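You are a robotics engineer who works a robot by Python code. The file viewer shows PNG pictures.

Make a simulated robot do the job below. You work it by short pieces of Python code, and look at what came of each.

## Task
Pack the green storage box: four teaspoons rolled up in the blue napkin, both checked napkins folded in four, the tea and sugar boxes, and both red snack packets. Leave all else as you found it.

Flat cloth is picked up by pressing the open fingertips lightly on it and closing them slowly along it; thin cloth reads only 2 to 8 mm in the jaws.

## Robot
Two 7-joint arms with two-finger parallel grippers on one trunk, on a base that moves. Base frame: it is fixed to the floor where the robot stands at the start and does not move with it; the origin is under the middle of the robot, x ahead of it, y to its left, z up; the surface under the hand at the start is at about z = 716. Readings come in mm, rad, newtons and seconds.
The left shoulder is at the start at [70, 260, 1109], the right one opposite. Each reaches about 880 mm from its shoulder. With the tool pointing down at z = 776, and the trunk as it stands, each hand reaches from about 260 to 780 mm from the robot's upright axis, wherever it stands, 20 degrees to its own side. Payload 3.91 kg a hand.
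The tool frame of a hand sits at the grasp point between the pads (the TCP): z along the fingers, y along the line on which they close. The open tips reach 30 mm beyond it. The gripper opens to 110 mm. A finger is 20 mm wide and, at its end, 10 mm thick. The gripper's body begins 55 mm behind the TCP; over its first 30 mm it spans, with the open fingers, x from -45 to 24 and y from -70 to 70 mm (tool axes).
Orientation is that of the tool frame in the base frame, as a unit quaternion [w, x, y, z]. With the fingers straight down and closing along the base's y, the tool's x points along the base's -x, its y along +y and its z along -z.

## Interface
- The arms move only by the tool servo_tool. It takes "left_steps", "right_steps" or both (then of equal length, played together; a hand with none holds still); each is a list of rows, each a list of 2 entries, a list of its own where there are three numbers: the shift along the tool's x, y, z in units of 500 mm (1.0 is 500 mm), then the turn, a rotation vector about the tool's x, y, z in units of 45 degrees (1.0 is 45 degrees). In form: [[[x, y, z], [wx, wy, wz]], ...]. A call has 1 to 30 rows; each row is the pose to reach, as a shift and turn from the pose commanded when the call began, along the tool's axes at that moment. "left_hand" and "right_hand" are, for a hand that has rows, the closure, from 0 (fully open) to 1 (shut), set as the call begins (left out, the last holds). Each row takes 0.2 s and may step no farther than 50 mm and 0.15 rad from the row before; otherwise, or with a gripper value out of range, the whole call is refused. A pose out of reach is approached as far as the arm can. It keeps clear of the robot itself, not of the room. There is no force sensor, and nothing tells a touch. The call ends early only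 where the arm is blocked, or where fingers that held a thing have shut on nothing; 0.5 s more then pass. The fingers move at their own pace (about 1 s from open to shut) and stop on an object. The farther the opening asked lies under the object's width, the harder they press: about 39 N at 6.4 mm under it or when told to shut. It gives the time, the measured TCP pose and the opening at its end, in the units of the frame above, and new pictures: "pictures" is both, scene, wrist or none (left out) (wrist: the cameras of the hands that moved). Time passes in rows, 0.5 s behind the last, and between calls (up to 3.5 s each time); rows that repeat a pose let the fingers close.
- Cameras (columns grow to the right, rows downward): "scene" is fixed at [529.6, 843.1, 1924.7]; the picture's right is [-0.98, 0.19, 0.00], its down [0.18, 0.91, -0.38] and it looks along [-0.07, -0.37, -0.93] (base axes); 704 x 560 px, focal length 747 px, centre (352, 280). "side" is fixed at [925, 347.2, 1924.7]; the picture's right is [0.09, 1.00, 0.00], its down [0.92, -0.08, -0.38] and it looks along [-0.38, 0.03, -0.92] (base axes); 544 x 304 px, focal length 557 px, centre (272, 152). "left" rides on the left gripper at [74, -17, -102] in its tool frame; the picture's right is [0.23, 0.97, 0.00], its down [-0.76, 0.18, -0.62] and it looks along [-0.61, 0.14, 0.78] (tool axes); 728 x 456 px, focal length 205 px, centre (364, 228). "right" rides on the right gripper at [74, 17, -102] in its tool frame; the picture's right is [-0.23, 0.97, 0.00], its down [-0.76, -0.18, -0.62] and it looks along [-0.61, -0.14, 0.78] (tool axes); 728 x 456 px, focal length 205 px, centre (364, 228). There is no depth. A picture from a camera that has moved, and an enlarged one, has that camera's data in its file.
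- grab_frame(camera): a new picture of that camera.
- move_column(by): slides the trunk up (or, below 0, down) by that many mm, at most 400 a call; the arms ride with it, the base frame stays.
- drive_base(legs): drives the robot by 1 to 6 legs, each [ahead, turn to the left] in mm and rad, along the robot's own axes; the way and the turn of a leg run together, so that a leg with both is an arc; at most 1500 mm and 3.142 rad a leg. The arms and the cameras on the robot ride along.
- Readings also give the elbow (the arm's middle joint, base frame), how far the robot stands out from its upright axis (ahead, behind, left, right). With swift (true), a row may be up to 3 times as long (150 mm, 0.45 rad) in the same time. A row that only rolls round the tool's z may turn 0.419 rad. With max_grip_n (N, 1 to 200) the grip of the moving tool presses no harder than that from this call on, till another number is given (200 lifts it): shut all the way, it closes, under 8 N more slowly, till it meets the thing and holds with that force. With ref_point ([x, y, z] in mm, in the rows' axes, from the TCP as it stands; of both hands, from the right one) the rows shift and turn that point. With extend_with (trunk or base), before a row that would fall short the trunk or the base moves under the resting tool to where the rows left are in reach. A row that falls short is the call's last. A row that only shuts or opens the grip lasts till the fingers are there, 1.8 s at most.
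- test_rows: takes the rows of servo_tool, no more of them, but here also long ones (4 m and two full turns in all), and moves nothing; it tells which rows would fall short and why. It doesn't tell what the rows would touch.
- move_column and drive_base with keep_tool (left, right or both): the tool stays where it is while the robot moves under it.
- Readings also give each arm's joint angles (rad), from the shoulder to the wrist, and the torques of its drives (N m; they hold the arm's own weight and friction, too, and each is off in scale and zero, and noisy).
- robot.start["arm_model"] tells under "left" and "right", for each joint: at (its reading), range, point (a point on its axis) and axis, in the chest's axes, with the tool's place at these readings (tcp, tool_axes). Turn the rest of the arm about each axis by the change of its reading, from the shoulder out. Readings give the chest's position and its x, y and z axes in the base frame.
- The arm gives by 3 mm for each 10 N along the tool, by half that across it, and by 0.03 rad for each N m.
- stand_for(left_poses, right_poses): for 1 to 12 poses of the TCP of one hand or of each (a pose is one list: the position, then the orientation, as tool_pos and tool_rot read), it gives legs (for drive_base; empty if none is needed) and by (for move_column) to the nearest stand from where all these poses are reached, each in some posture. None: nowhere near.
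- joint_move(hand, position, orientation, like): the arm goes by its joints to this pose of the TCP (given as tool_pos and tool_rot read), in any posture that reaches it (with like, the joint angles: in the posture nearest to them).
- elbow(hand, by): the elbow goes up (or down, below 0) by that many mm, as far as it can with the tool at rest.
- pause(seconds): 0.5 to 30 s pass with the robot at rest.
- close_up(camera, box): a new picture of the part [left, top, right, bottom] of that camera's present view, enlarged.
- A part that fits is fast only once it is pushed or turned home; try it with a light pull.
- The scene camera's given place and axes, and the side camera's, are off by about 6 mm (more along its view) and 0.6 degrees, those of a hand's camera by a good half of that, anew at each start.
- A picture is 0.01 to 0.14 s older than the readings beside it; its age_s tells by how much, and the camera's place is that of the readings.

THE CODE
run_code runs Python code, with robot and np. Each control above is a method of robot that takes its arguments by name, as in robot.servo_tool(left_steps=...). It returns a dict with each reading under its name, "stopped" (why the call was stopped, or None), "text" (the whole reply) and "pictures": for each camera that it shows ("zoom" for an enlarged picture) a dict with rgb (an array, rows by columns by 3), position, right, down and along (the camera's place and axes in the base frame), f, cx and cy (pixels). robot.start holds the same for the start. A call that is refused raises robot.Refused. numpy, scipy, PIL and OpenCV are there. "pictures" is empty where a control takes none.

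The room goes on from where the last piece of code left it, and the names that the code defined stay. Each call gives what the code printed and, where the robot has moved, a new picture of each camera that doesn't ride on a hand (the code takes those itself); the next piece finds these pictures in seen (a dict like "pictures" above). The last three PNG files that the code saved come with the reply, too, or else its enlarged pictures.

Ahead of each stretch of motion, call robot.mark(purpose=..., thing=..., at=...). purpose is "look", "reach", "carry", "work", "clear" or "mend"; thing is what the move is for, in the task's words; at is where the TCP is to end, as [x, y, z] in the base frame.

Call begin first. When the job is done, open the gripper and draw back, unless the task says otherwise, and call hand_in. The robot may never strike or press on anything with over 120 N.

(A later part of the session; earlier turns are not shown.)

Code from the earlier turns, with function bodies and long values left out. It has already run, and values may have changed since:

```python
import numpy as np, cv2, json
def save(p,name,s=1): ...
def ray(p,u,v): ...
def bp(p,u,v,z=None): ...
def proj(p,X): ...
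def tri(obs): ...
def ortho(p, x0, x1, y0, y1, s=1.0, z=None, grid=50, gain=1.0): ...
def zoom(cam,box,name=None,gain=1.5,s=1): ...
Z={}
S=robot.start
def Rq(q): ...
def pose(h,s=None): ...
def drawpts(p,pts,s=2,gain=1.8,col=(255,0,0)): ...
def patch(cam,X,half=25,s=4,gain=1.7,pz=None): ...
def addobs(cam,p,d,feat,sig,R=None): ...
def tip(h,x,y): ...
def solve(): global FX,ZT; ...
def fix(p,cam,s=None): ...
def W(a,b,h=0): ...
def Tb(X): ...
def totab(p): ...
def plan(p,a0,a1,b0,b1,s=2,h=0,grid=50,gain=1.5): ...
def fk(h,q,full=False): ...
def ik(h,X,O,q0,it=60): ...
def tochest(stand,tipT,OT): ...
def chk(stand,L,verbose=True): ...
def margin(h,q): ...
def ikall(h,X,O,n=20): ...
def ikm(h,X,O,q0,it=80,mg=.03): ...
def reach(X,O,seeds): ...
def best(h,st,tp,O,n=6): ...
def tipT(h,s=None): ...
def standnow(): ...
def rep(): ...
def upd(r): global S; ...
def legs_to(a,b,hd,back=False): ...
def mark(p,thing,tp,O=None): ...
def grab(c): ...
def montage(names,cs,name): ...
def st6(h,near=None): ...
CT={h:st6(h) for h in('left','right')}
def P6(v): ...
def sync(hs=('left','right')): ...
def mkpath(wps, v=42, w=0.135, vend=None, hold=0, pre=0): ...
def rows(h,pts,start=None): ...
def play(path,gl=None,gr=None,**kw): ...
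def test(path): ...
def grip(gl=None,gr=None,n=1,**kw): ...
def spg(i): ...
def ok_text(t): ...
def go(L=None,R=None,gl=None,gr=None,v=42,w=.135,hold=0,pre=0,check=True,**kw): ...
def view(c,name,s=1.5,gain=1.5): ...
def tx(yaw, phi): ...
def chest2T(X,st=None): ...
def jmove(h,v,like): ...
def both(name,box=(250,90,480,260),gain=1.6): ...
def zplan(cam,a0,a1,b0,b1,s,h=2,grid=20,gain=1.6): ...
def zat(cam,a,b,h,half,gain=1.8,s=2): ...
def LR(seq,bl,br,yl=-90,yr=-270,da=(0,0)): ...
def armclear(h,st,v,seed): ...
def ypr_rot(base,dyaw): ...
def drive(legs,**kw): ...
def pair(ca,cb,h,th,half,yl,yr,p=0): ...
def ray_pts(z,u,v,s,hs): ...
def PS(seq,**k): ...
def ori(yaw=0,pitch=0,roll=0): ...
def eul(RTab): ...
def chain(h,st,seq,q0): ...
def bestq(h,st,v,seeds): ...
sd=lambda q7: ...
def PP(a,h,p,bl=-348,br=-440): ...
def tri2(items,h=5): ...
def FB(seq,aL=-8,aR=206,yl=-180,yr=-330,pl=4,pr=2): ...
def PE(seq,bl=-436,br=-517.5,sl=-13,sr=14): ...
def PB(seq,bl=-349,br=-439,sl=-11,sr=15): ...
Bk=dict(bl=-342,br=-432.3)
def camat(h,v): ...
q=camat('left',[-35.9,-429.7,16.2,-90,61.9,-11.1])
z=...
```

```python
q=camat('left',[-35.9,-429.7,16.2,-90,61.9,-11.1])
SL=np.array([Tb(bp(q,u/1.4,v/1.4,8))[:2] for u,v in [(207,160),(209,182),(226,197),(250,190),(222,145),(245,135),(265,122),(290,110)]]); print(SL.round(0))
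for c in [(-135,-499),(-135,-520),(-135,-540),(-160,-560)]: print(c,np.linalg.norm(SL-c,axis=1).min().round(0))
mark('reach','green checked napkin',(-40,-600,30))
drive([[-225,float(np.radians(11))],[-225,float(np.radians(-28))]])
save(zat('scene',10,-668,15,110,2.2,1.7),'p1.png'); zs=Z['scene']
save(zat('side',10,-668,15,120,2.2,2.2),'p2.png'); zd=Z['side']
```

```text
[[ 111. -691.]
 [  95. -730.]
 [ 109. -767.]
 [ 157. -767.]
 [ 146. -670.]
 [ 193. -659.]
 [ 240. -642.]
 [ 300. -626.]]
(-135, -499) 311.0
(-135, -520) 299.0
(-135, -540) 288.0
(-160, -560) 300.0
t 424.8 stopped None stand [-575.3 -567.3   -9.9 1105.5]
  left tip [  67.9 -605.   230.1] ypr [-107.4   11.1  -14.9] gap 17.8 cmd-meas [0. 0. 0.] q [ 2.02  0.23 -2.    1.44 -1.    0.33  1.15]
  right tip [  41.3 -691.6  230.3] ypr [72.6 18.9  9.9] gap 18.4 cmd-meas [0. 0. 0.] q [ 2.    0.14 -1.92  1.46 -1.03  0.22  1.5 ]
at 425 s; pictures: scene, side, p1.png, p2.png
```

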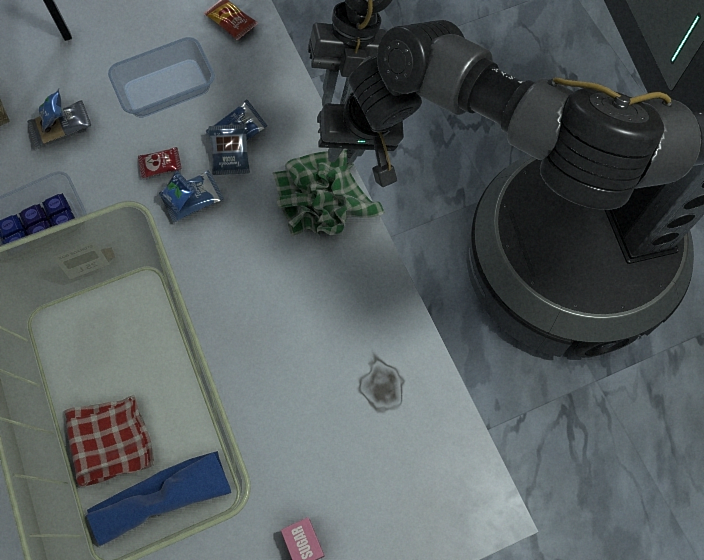

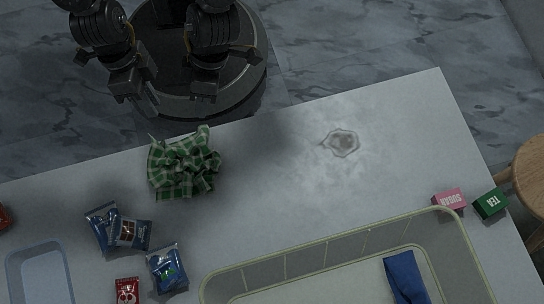

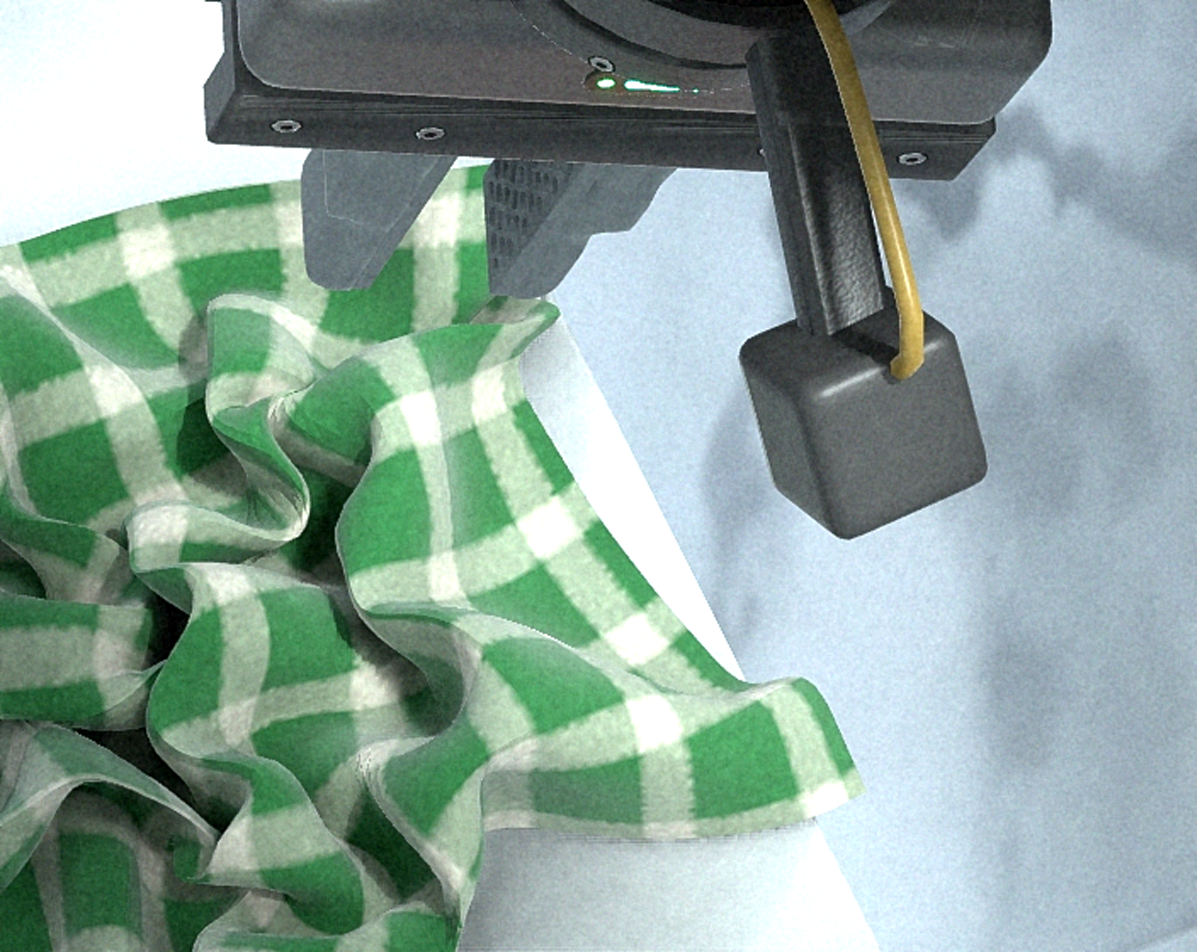

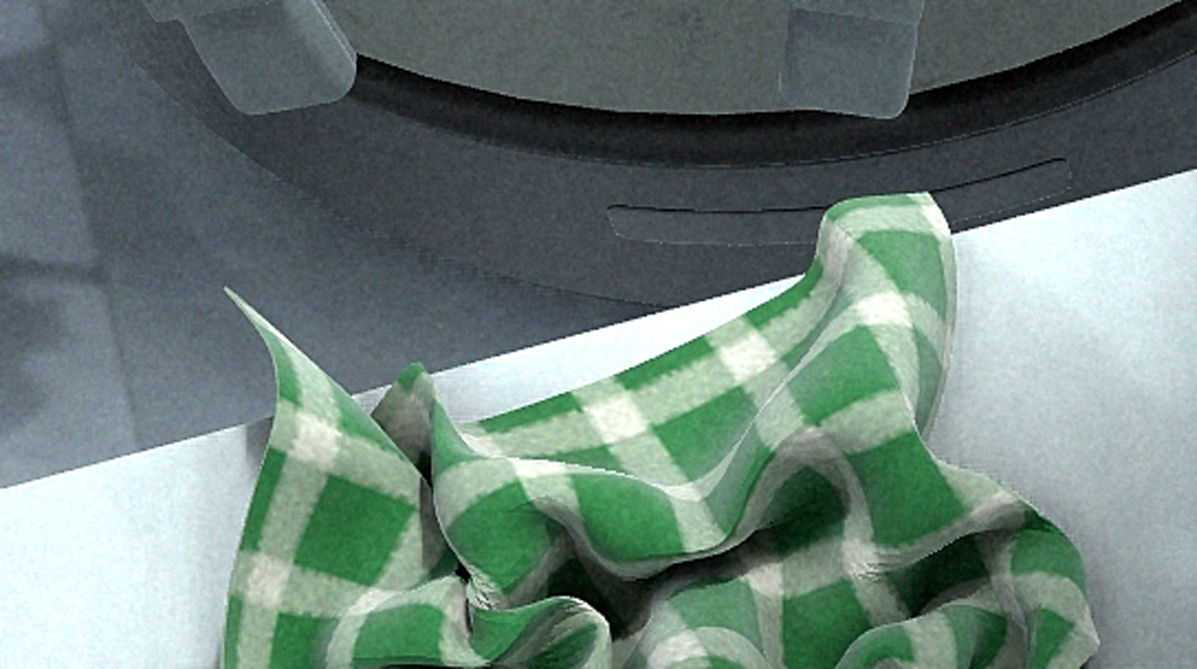

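```python
LA=[[20,-590,235,-170,25,-18],[-25,-585,235,-235,42,-20],[-58,-580,225,-270,55,-20]]
RA=[[5,-715,235,-265,30,8],[-35,-738,235,-240,44,6],[-68,-745,235,-215,55,5]]
go(L=LA,R=RA,check='only')
```

```text
25 every row is in reach
at 425 s; pictures: scene, side
```

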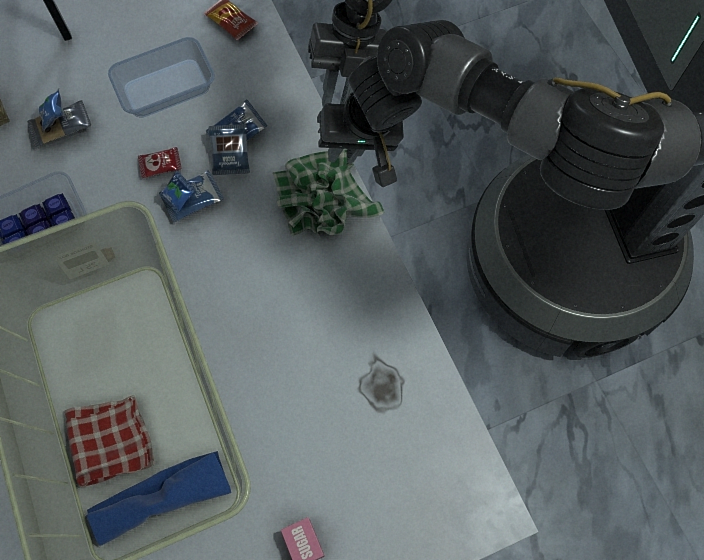

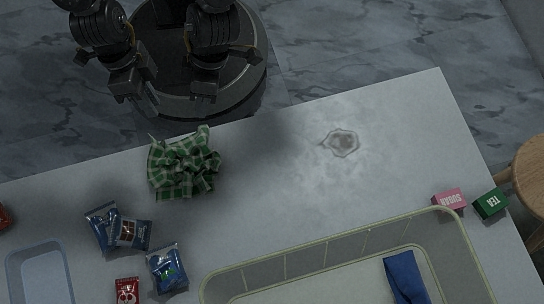

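```python
go(L=LA,R=RA,gl=40,gr=40,w=.145)
upd(robot.move_column(by=-185)); sync(); rep()
zl=fix(zoom('left',[250,60,480,270]),'left'); save(np.clip(zl['rgb']*1.7,0,255).astype('u1'),'p2.png',1.6)
zr=fix(zoom('right',[250,60,480,270]),'right'); save(np.clip(zr['rgb']*1.6,0,255).astype('u1'),'p3.png',1.6)
save(zat('scene',10,-668,15,110,2.0,1.7),'p1.png'); zs=Z['scene']
```

```text
t 432.9 stopped None stand [-575.8 -567.8   -9.9  920.6]
  left tip [ -58.7 -581.1   40.6] ypr [ 90.   55.  -19.9] gap 39.7 cmd-meas [-0. -0.  0.] q [ 2.27 -0.19 -2.35  2.47 -1.18 -0.91 -0.47]
  right tip [ -68.  -745.3   51.3] ypr [145.1  54.9   5.2] gap 40.4 cmd-meas [-0. -0.  0.] q [ 2.18  0.13 -2.16  2.41 -1.15 -0.83  1.08]
at 433 s; pictures: scene, side, p2.png, p3.png, p1.png
```

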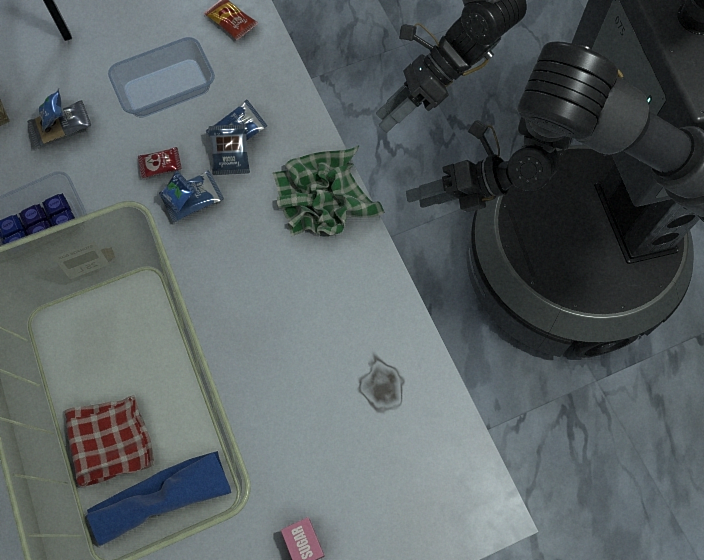

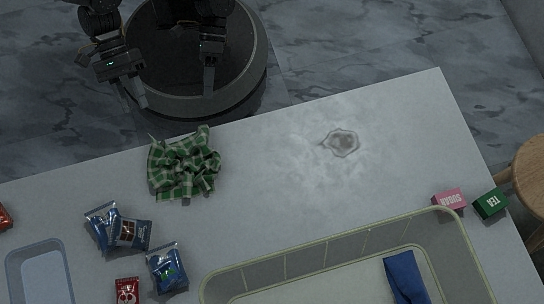

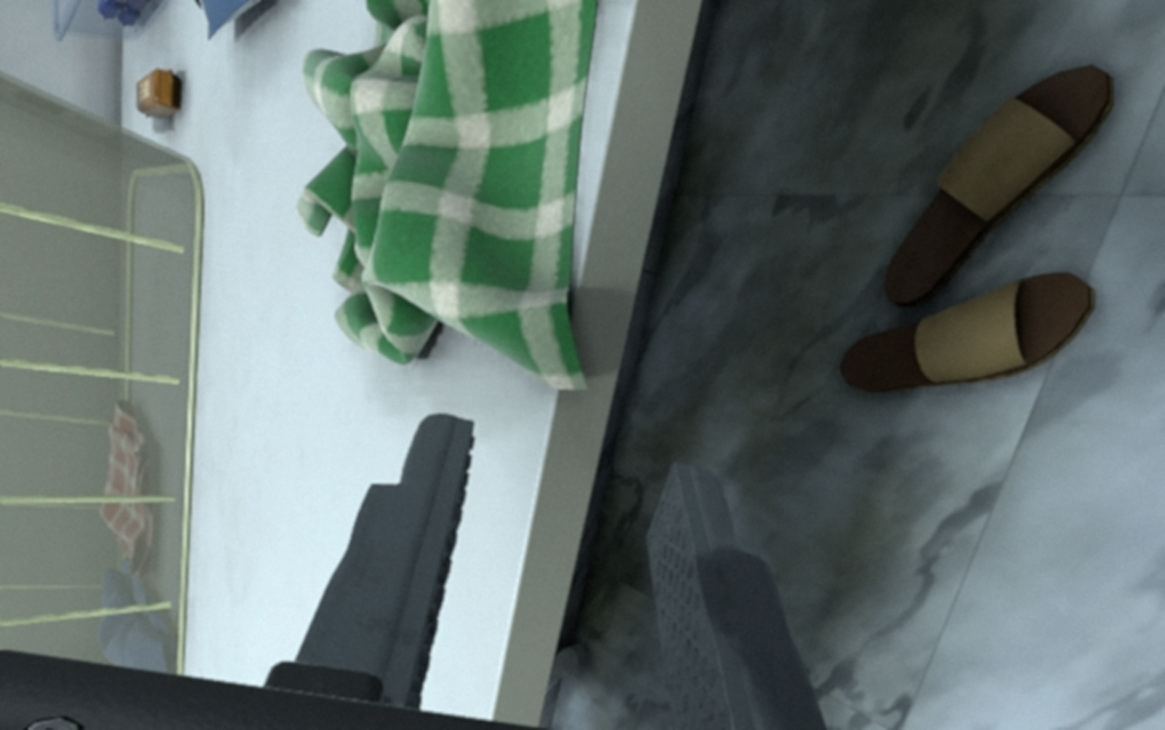

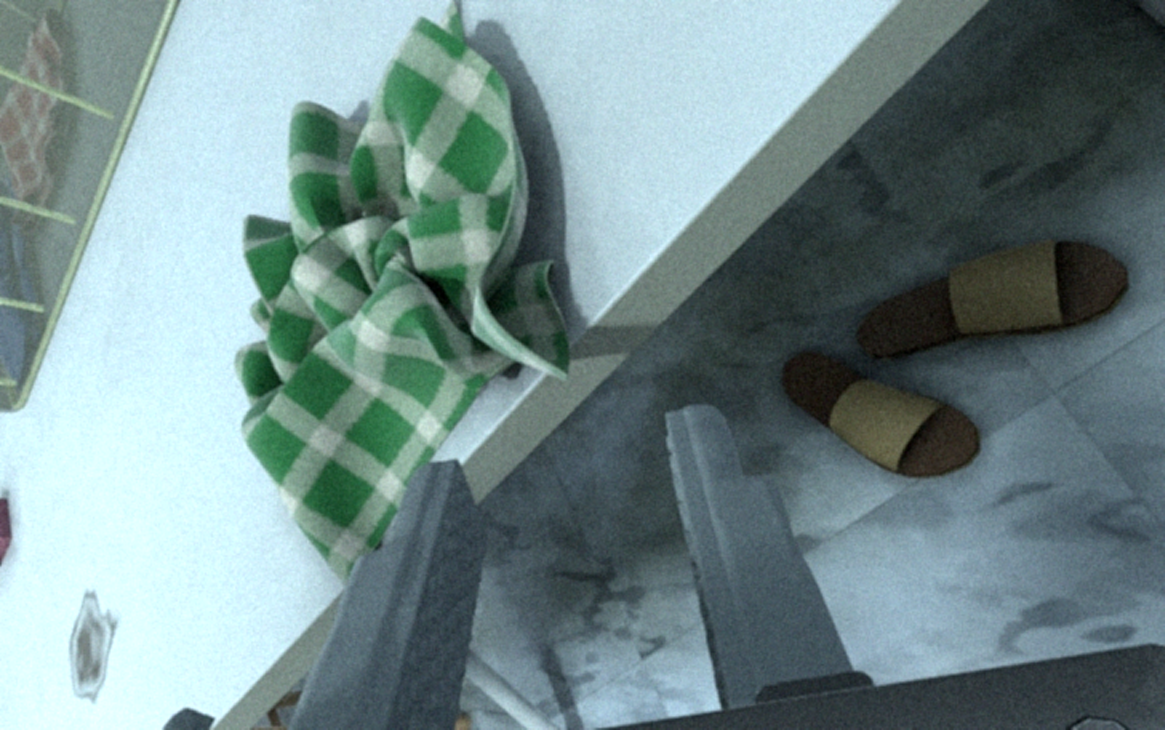

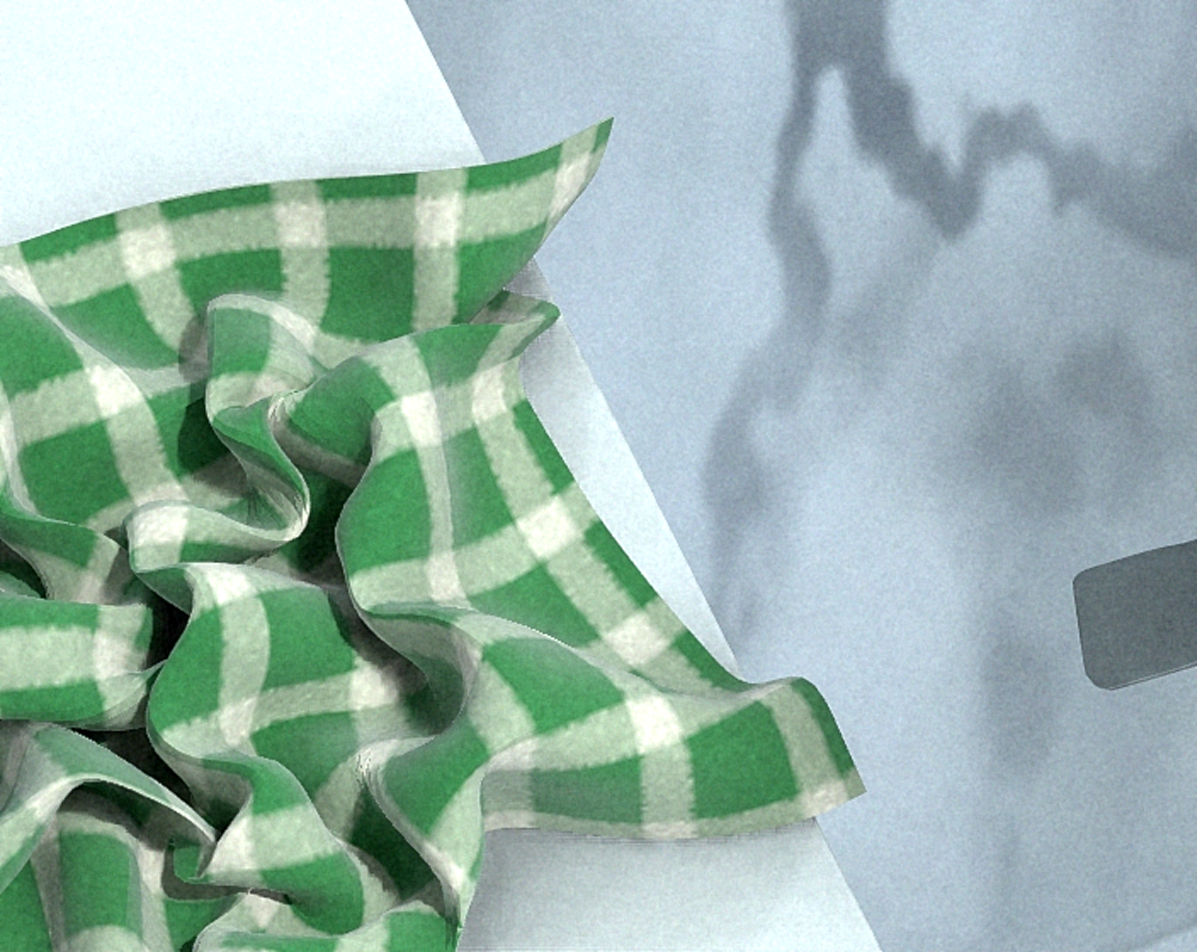

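```python
def T3(nm,**k):
    sc=dict(l=(zl,1.6),r=(zr,1.6),s=(zs,1.7),d=(zd,2.2))
    X,e=tri([(sc[c][0],u/sc[c][1],v/sc[c][1]) for c,(u,v) in k.items()]); print(nm,Tb(X).round(1),np.round(e,1)); return Tb(X)
T3('L tip',l=(585,389),s=(864,792),d=(930,193))
T3('L arch',l=(568,290),s=(808,678),d=(835,200))
T3('L white',l=(447,300),s=(655,720),d=(880,308))
T3('L side2',s=(670,835),d=(950,330))
T3('R tip',r=(566,377),s=(613,118),d=(225,288))
T3('R side2',r=(478,290),s=(443,170),d=(273,432))
T3('R white2',s=(440,222),d=(310,443))
T3('R white3',s=(302,218),d=(265,588))
T3('R near stripe',s=(545,245),d=(330,378))
T3('R near low',r=(552,262),d=(415,468))
T3('R near low',s=(470,318),d=(415,468))
T3('pleat tip',s=(559,312),d=(416,363))
```

```text
L tip [-1.050e+01 -5.969e+02 -5.000e-01] [0.1 0.2 0.2]
L arch [  -8.6 -618.1   10.8] [3.2 1.  2.3]
L white [  24.8 -612.5   27.5] [0.2 0.2 0.4]
L side2 [  25.9 -599.9    8. ] [1.5 1.5]
R tip [ -20.7 -737.1   19.2] [1.2 1.1 0.1]
R side2 [  15.9 -732.3   29.6] [1.3 1.1 1.9]
R white2 [  17.5 -727.8   20.1] [0. 0.]
R white3 [  39.6 -744.3    9.8] [1. 1.]
R near stripe [  -1.3 -722.3    7.7] [0.2 0.2]
R near low [  26.1 -726.1    1.8] [16.6 16.6]
R near low [  20.5 -711.3    8.5] [2.8 2.8]
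pleat tip [   3.5 -704.5   13.8] [0.1 0.1]
at 433 s; pictures: none, as the robot has not moved
```

```python
rep()
view('left','l.png',1.6,1.5); view('right','r.png',1.6,1.5)
im=zplan('scene',-80,260,-860,-480,3,h=5); save(im,'s.png')
```

```text
t 432.9 stopped None stand [-575.8 -567.8   -9.9  920.6]
  left tip [ -58.7 -581.1   40.6] ypr [ 90.   55.  -19.9] gap 39.7 cmd-meas [-0. -0.  0.] q [ 2.27 -0.19 -2.35  2.47 -1.18 -0.91 -0.47]
  right tip [ -68.  -745.3   51.3] ypr [145.1  54.9   5.2] gap 40.4 cmd-meas [-0. -0.  0.] q [ 2.18  0.13 -2.16  2.41 -1.15 -0.83  1.08]
at 433 s; pictures: l.png, r.png, s.png
```

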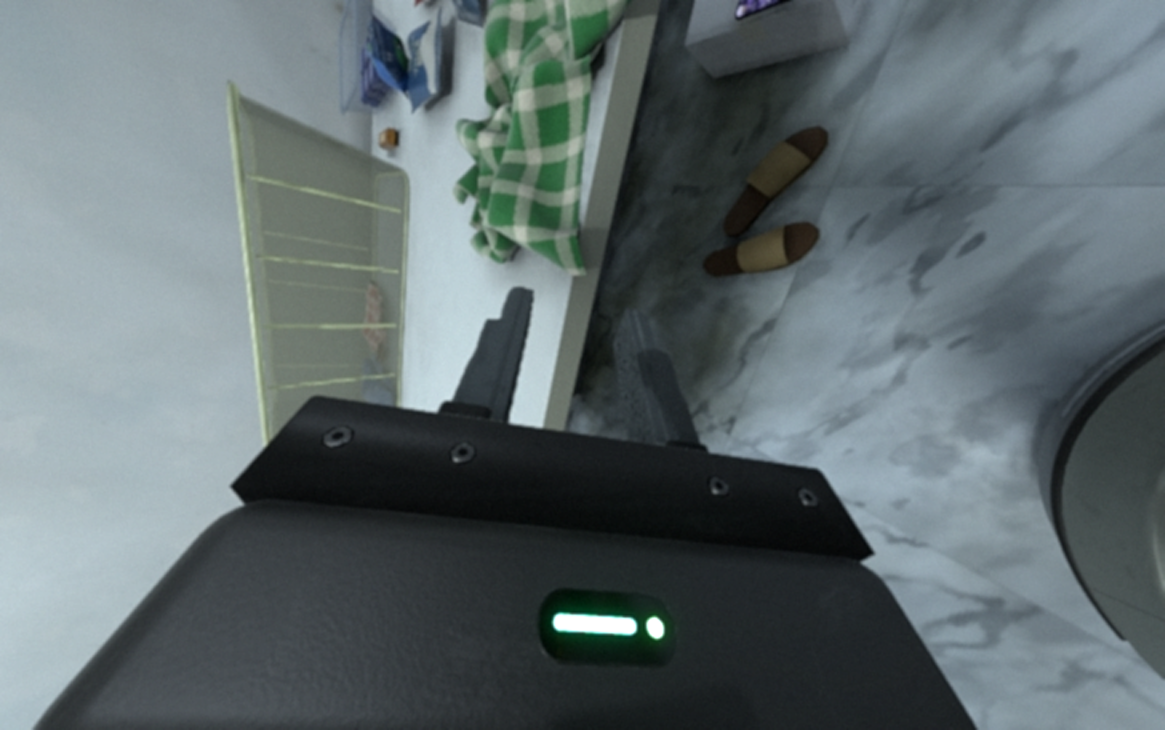

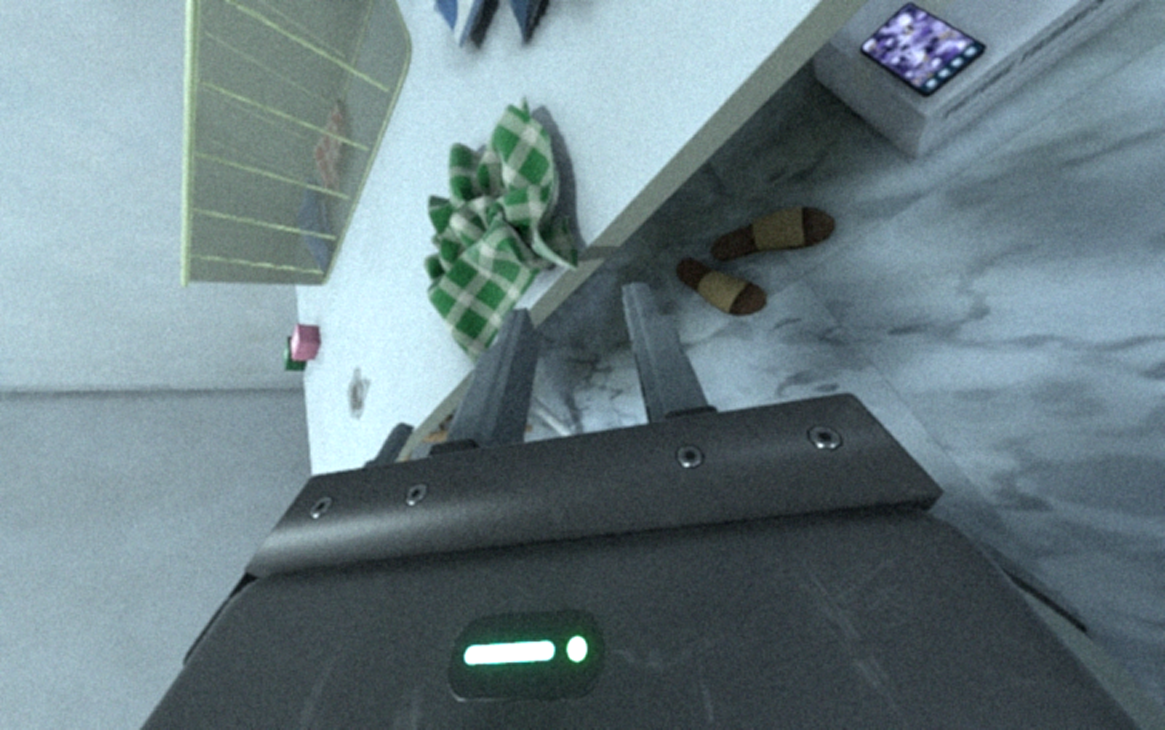

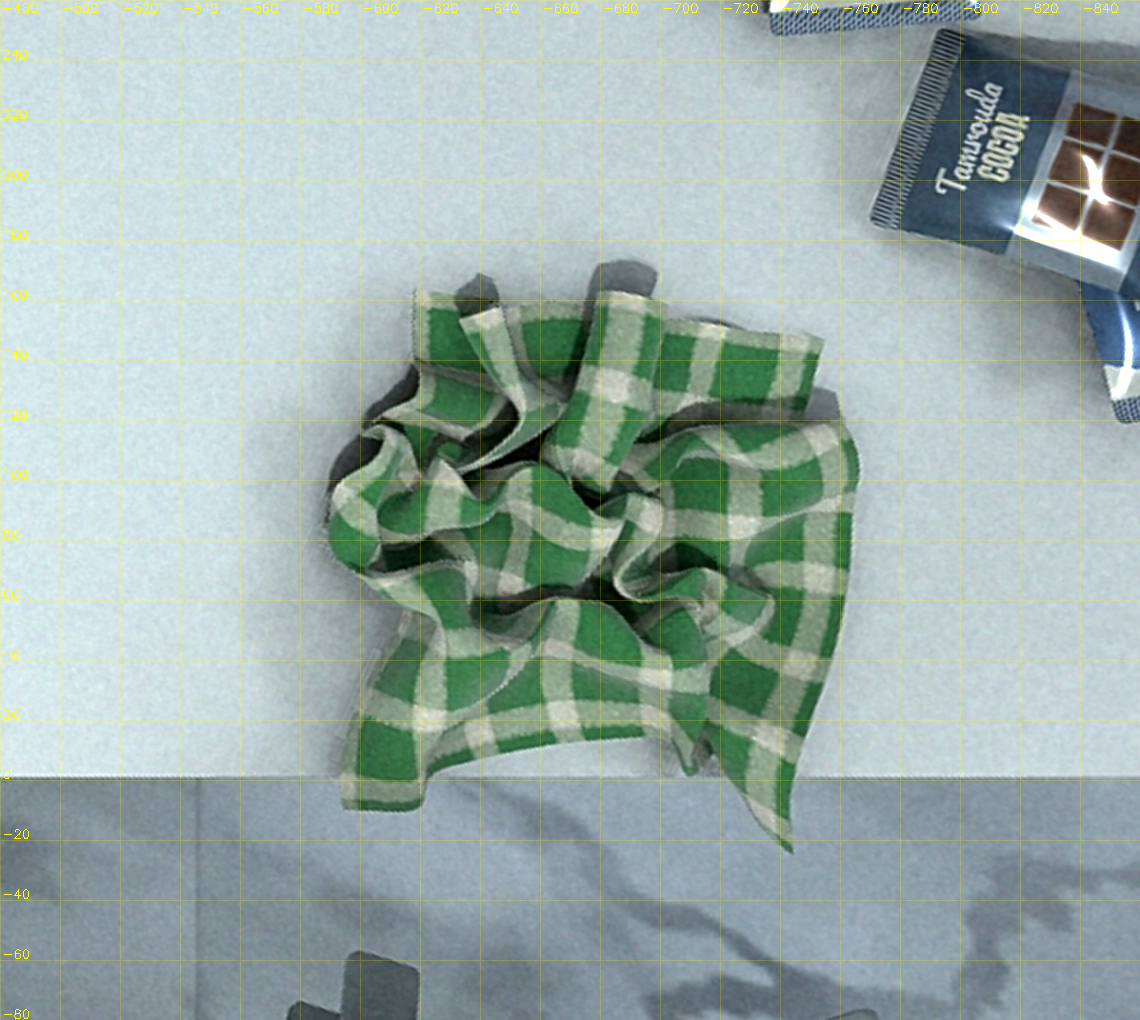

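```python
import inspect
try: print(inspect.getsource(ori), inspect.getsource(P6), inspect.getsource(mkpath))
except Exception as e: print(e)
save(zat('left',5,-610,8,45,1.8,1.6),'l.png'); save(zat('right',0,-728,15,50,1.6,1.6),'r.png'); save(zat('side',10,-670,10,110,1.6,2.2),'d.png')
```

```text
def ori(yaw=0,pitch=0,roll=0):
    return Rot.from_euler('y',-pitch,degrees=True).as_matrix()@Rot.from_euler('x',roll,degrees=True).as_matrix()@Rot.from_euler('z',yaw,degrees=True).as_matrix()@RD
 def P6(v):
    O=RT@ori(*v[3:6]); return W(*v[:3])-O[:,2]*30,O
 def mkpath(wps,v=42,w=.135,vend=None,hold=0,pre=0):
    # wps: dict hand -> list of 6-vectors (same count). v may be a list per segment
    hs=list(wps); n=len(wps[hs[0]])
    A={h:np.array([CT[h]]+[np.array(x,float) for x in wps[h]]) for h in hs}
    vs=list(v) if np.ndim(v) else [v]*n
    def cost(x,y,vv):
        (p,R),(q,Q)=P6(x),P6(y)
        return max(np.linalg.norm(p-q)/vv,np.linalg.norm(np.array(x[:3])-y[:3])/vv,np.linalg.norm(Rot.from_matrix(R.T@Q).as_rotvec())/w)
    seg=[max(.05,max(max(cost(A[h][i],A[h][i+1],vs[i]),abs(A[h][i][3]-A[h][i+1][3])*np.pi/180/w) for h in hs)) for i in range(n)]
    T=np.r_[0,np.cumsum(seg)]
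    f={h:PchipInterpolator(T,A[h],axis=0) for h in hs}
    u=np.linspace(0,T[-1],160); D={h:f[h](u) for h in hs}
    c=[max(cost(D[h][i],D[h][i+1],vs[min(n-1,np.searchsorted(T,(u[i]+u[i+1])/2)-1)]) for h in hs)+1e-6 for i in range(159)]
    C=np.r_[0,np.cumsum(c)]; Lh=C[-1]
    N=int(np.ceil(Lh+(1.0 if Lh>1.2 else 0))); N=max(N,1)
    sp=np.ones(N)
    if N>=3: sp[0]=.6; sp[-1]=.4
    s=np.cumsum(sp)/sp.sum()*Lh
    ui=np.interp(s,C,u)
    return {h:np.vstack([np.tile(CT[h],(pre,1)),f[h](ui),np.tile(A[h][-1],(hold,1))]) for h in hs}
at 433 s; pictures: l.png, r.png, d.png
```

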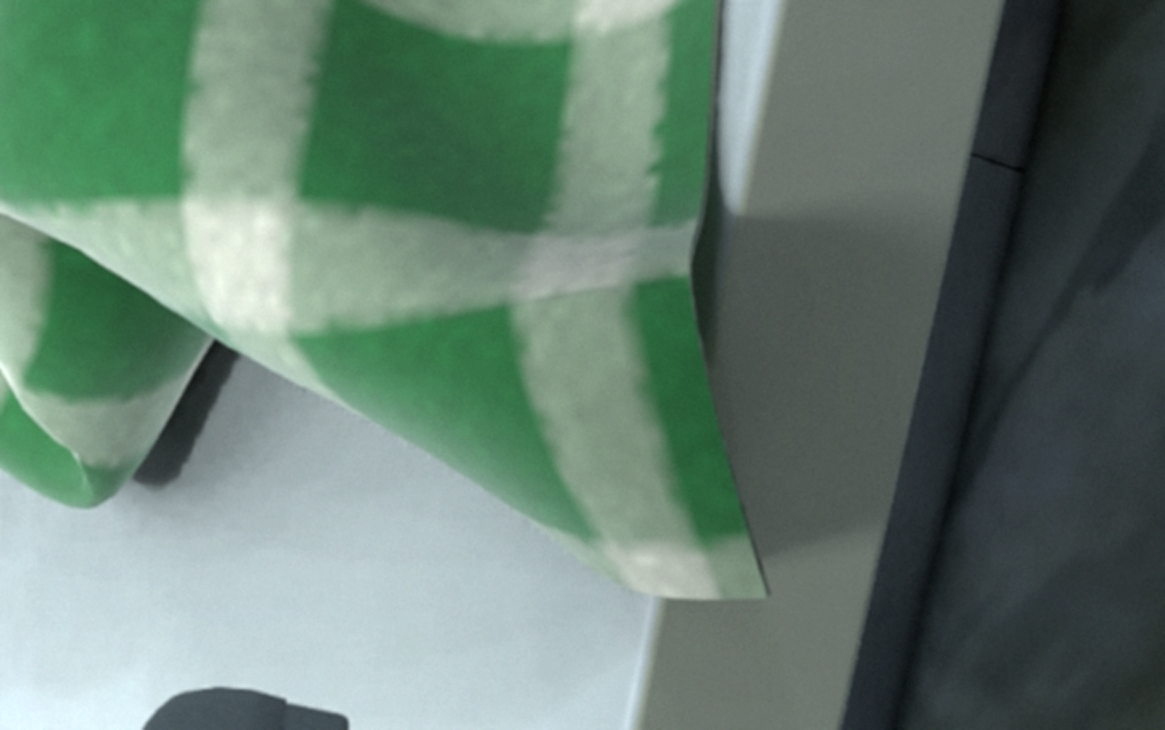

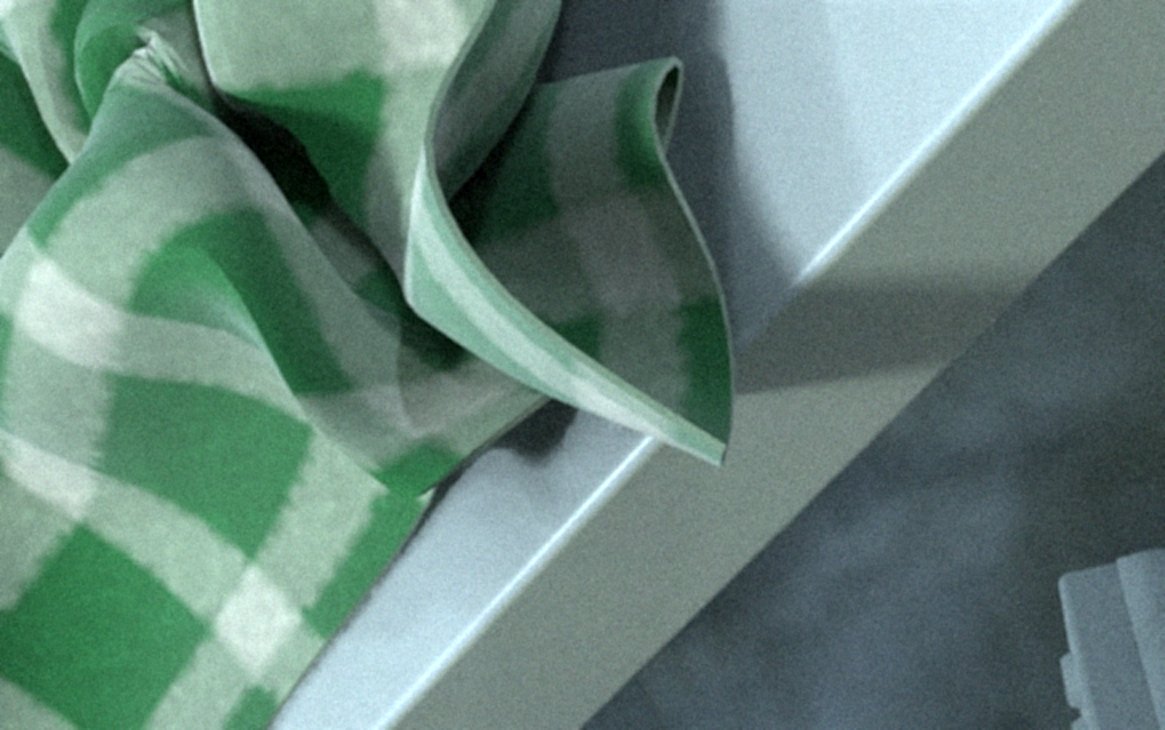

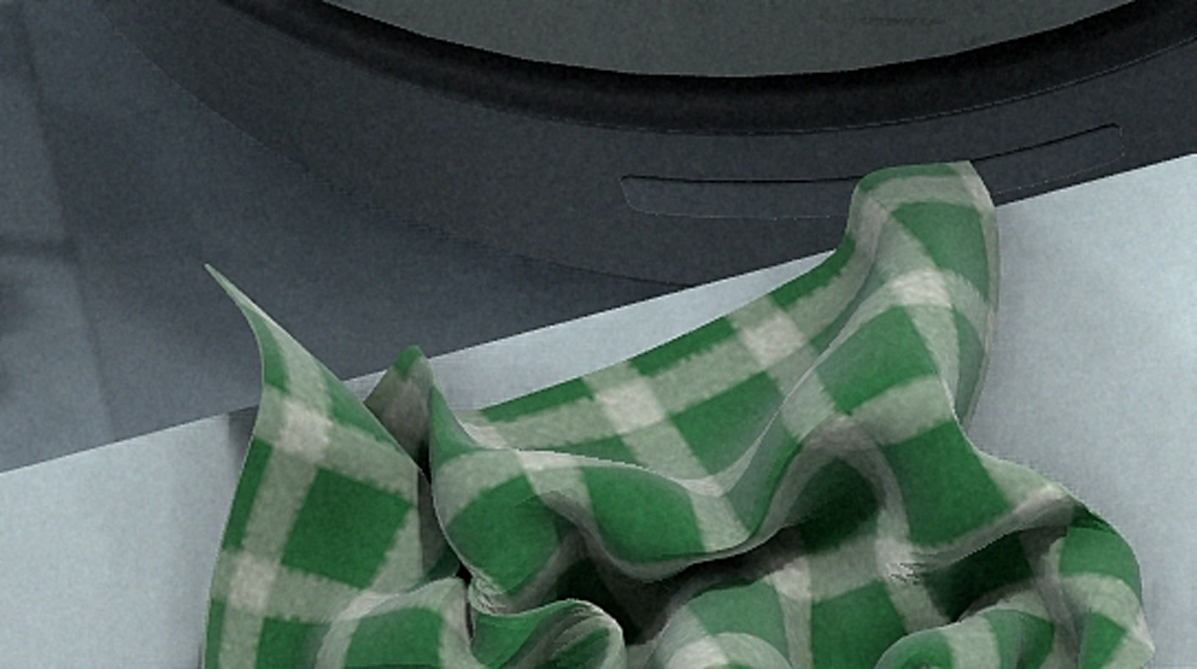

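```python
zr=Z['right']; zl=Z['left']
print('cam r',Tb(zr['position']).round(0),'cam l',Tb(zl['position']).round(0))
for nm,(u,v) in dict(tip=(725,462),e1=(735,380),e2=(712,265),e3=(660,140),loop=(675,65),loopback=(540,87),fold1=(410,300),fold2=(555,400),side1=(430,150),pleat=(420,497)).items():
    print(nm,[Tb(bp(zr,u/1.6,v/1.6,z=715+h)).round(0).tolist() for h in (1,8,15,22,30)])
p=grab('left'); save(np.clip(fix(zoom('left',[320,0,440,75]),'left')['rgb']*2.0,0,255).astype('u1'),'l.png',1.6)
save(zat('scene',10,-725,12,50,1.6,1.6),'s.png')
```

```text
cam r [-138. -812.  161.] cam l [-170. -607.  138.]
tip [[-6.0, -728.0, 1.0], [-11.0, -732.0, 8.0], [-17.0, -736.0, 15.0], [-23.0, -739.0, 22.0], [-30.0, -744.0, 30.0]]
e1 [[0.0, -733.0, 1.0], [-6.0, -736.0, 8.0], [-12.0, -740.0, 15.0], [-18.0, -743.0, 22.0], [-25.0, -747.0, 30.0]]
e2 [[11.0, -736.0, 1.0], [5.0, -739.0, 8.0], [-2.0, -743.0, 15.0], [-8.0, -746.0, 22.0], [-16.0, -750.0, 30.0]]
e3 [[26.0, -737.0, 1.0], [19.0, -741.0, 8.0], [12.0, -744.0, 15.0], [5.0, -747.0, 22.0], [-4.0, -751.0, 30.0]]
loop [[31.0, -742.0, 1.0], [23.0, -745.0, 8.0], [16.0, -748.0, 15.0], [9.0, -751.0, 22.0], [0.0, -755.0, 30.0]]
loopback [[43.0, -729.0, 1.0], [35.0, -732.0, 8.0], [27.0, -736.0, 15.0], [19.0, -740.0, 22.0], [10.0, -744.0, 30.0]]
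fold1 [[38.0, -705.0, 1.0], [30.0, -709.0, 8.0], [23.0, -714.0, 15.0], [15.0, -719.0, 22.0], [6.0, -724.0, 30.0]]
fold2 [[14.0, -715.0, 1.0], [8.0, -719.0, 8.0], [1.0, -724.0, 15.0], [-6.0, -728.0, 22.0], [-13.0, -733.0, 30.0]]
side1 [[49.0, -714.0, 1.0], [41.0, -719.0, 8.0], [33.0, -723.0, 15.0], [25.0, -727.0, 22.0], [15.0, -732.0, 30.0]]
pleat [[19.0, -696.0, 1.0], [12.0, -701.0, 8.0], [5.0, -706.0, 15.0], [-1.0, -711.0, 22.0], [-9.0, -717.0, 30.0]]
at 433 s; pictures: l.png, s.png
```

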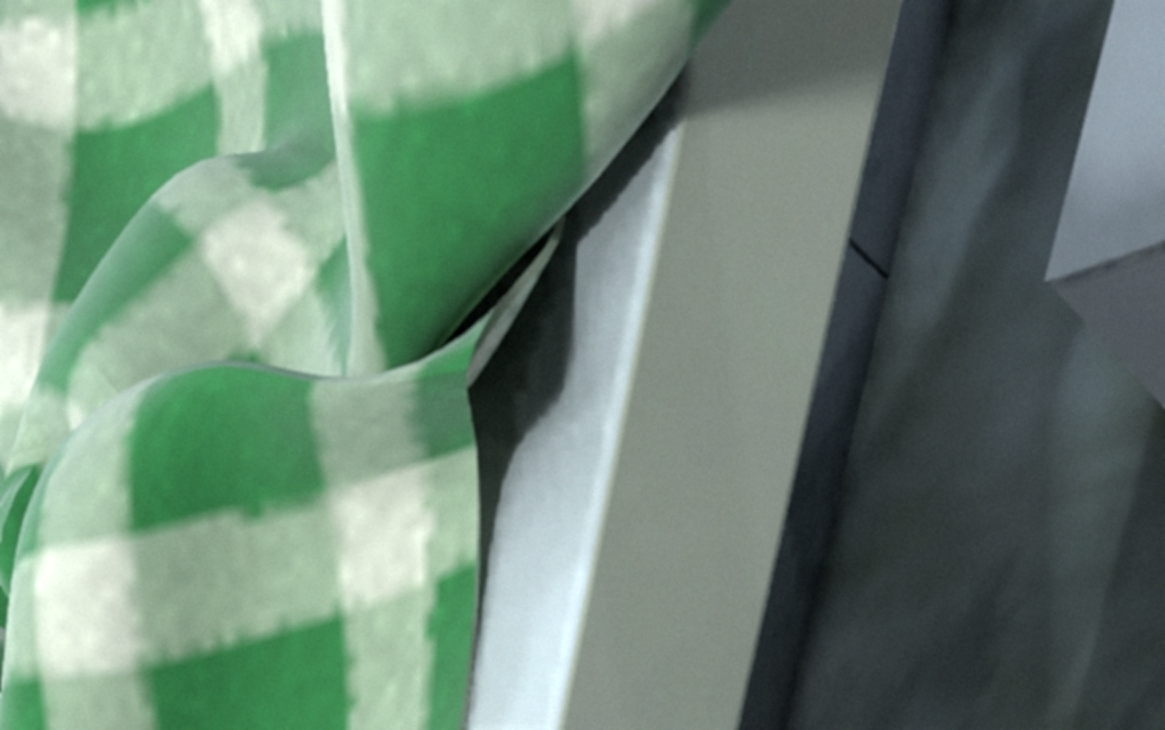

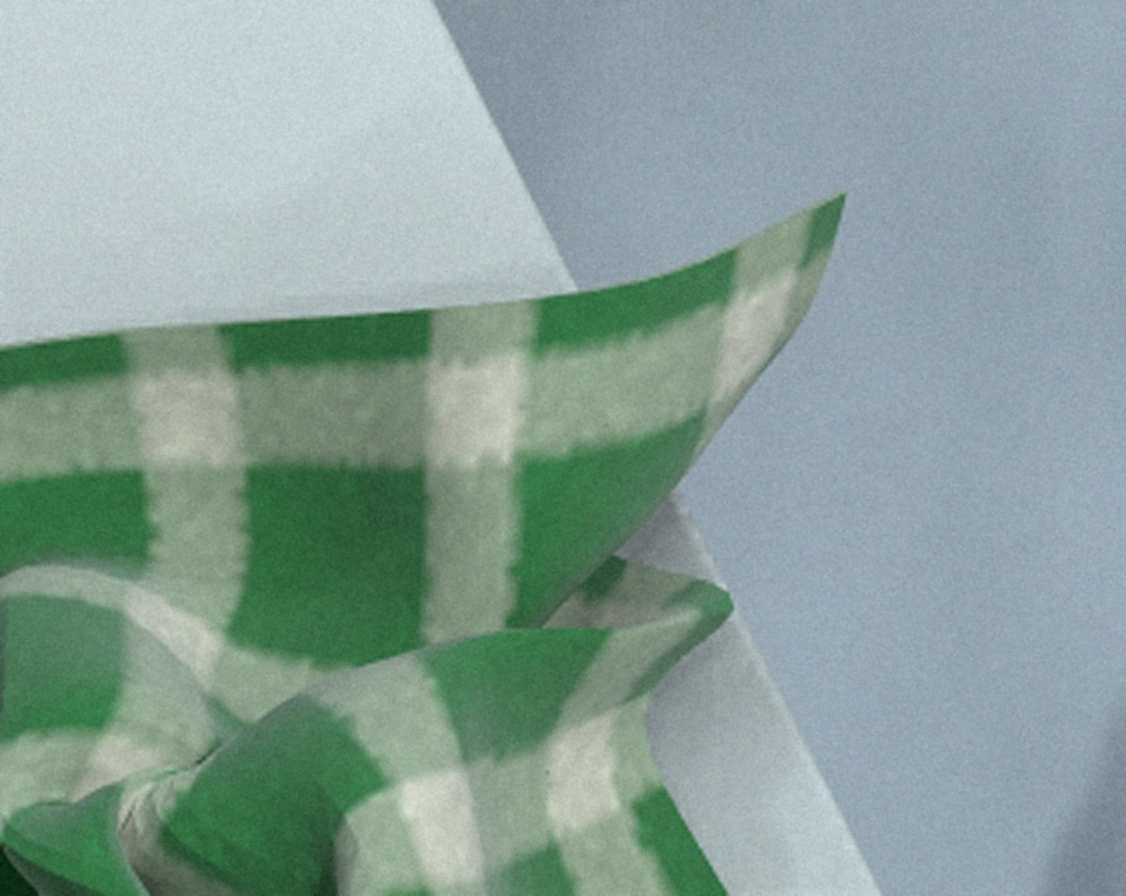

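```python
st=standnow()
for p in (65,72,78):
    print('pitch',p)
    go(R=[[-40,-743,15.5+35*np.cos(np.radians(p)),-180,p,18],[-5.5,-732,15.5,-180,p,18]],check='only')
chain('right',st,[CT['right'],[-40,-743,26,-180,75,18],[-5.5,-732,15.5,-180,75,18],[-19,-741,18,-180,75,18],[-19,-770,40,-230,60,25],[-10,-790,150,-270,20,25]],S['right_joint angles'])
chain('left',st,[CT['left'],[-30,-605,20,-258,62,-6],[-2,-607,6,-258,62,-6]],S['left_joint angles'])
```

```text
pitch 65
8 every row is in reach
pitch 72
8 every row is in reach
pitch 78
9 right hand would fall short: row 9 (row 9: joint 3, 5 at its end (1 is at the shoulder); short by 17.0 mm and 0.0 rad; another posture of the arm reaches the last pose; with extend_with the robot looks for a place from which the rows are in reach)
    [-68.0, -745.0, 51.0, -215.0, 55.0, 5.0] [2.18, 0.14, -2.16, 2.41, -1.15, -0.84, 1.08] 0.0 0.1 elb [-240.0, -917.0, 407.0] w [-262.0, -744.0, 250.0]
    [-40.0, -743.0, 26.0, -180.0, 75.0, 18.0] [0.4, 0.26, -0.31, 2.33, -0.83, -1.08, -2.0] 0.3 0.18 elb [-398.0, -951.0, -122.0] w [-265.0, -881.0, 57.0]
    [-6.0, -732.0, 16.0, -180.0, 75.0, 18.0] [0.37, 0.12, -0.28, 2.2, -0.67, -1.05, -2.31] 0.0 0.32 elb [-399.0, -902.0, -136.0] w [-240.0, -859.0, 31.0]
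    [-19.0, -741.0, 18.0, -180.0, 75.0, 18.0] [0.37, 0.18, -0.27, 2.25, -0.75, -1.05, -2.19] 0.2 0.27 elb [-402.0, -921.0, -133.0] w [-251.0, -873.0, 39.0]
    [-19.0, -770.0, 40.0, -230.0, 60.0, 25.0] [0.83, 0.46, -0.42, 2.2, -1.44, -0.74, -0.24] 0.1 0.03 elb [-309.0, -1039.0, -5.0] w [-208.0, -930.0, 176.0]
    [-10.0, -790.0, 150.0, -270.0, 20.0, 25.0] [1.82, 0.54, -1.27, 1.59, -1.44, 0.23, 0.92] 0.0 0.03 elb [-260.0, -1060.0, 300.0] w [-116.0, -905.0, 401.0]
    [-59.0, -581.0, 41.0, -270.0, 55.0, -20.0] [2.27, -0.19, -2.35, 2.47, -1.18, -0.91, -0.47] 0.0 0.04 elb [-187.0, -466.0, 426.0] w [-264.0, -542.0, 218.0]
    [-30.0, -605.0, 20.0, -258.0, 62.0, -6.0] [2.15, -0.37, -2.32, 2.21, -1.44, -0.65, -0.13] 6.2 0.03 elb [-195.0, -532.0, 377.0] w [-269.0, -618.0, 173.0]
    [-2.0, -607.0, 6.0, -258.0, 62.0, -6.0] [2.09, -0.34, -2.37, 2.12, -1.4, -0.71, -0.22] 0.3 0.06 elb [-178.0, -524.0, 359.0] w [-241.0, -623.0, 157.0]
at 433 s; pictures: scene, side
```

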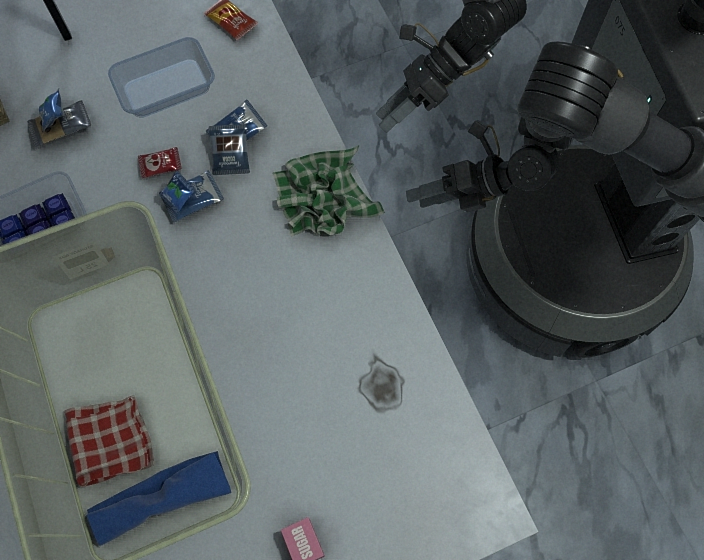

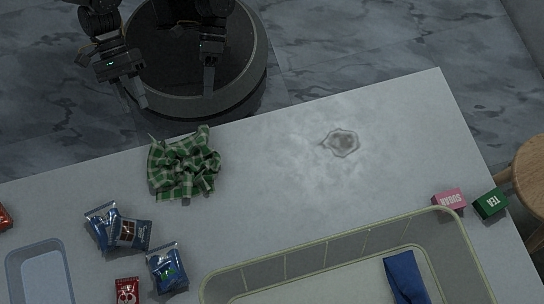

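```python
mark('reach','green checked napkin',(-5.5,-732,15.5),ori(-180,69,17))
go(L=[[-48,-590,30,-266,57,-14],[-36,-597,22,-262,58,-10]],R=[[-40,-743,29,-182,68,16],[-5.5,-732,15.5,-180,69,17]],gl=36,gr=27,v=[34,20],hold=1)
rep()
save(zat('right',-5,-732,15,45,1.6,1.6),'r.png'); save(zat('side',0,-690,10,110,1.6,2.2),'d.png')
```

```text
t 436.1 stopped None stand [-575.9 -567.7   -9.9  920.5]
  left tip [ -36.1 -596.6   21.7] ypr [ 98.   58.2 -10. ] gap 35.8 cmd-meas [ 0.1 -0.4  0.4] q [ 2.21 -0.34 -2.35  2.3  -1.3  -0.72 -0.23]
  right tip [  -6.  -731.4   16.1] ypr [179.7  69.   16.9] gap 25.8 cmd-meas [ 0.5 -0.7 -0.6] q [ 1.06  0.63 -1.25  2.21 -0.39 -1.09 -1.48]
at 436 s; pictures: scene, side, r.png, d.png
```

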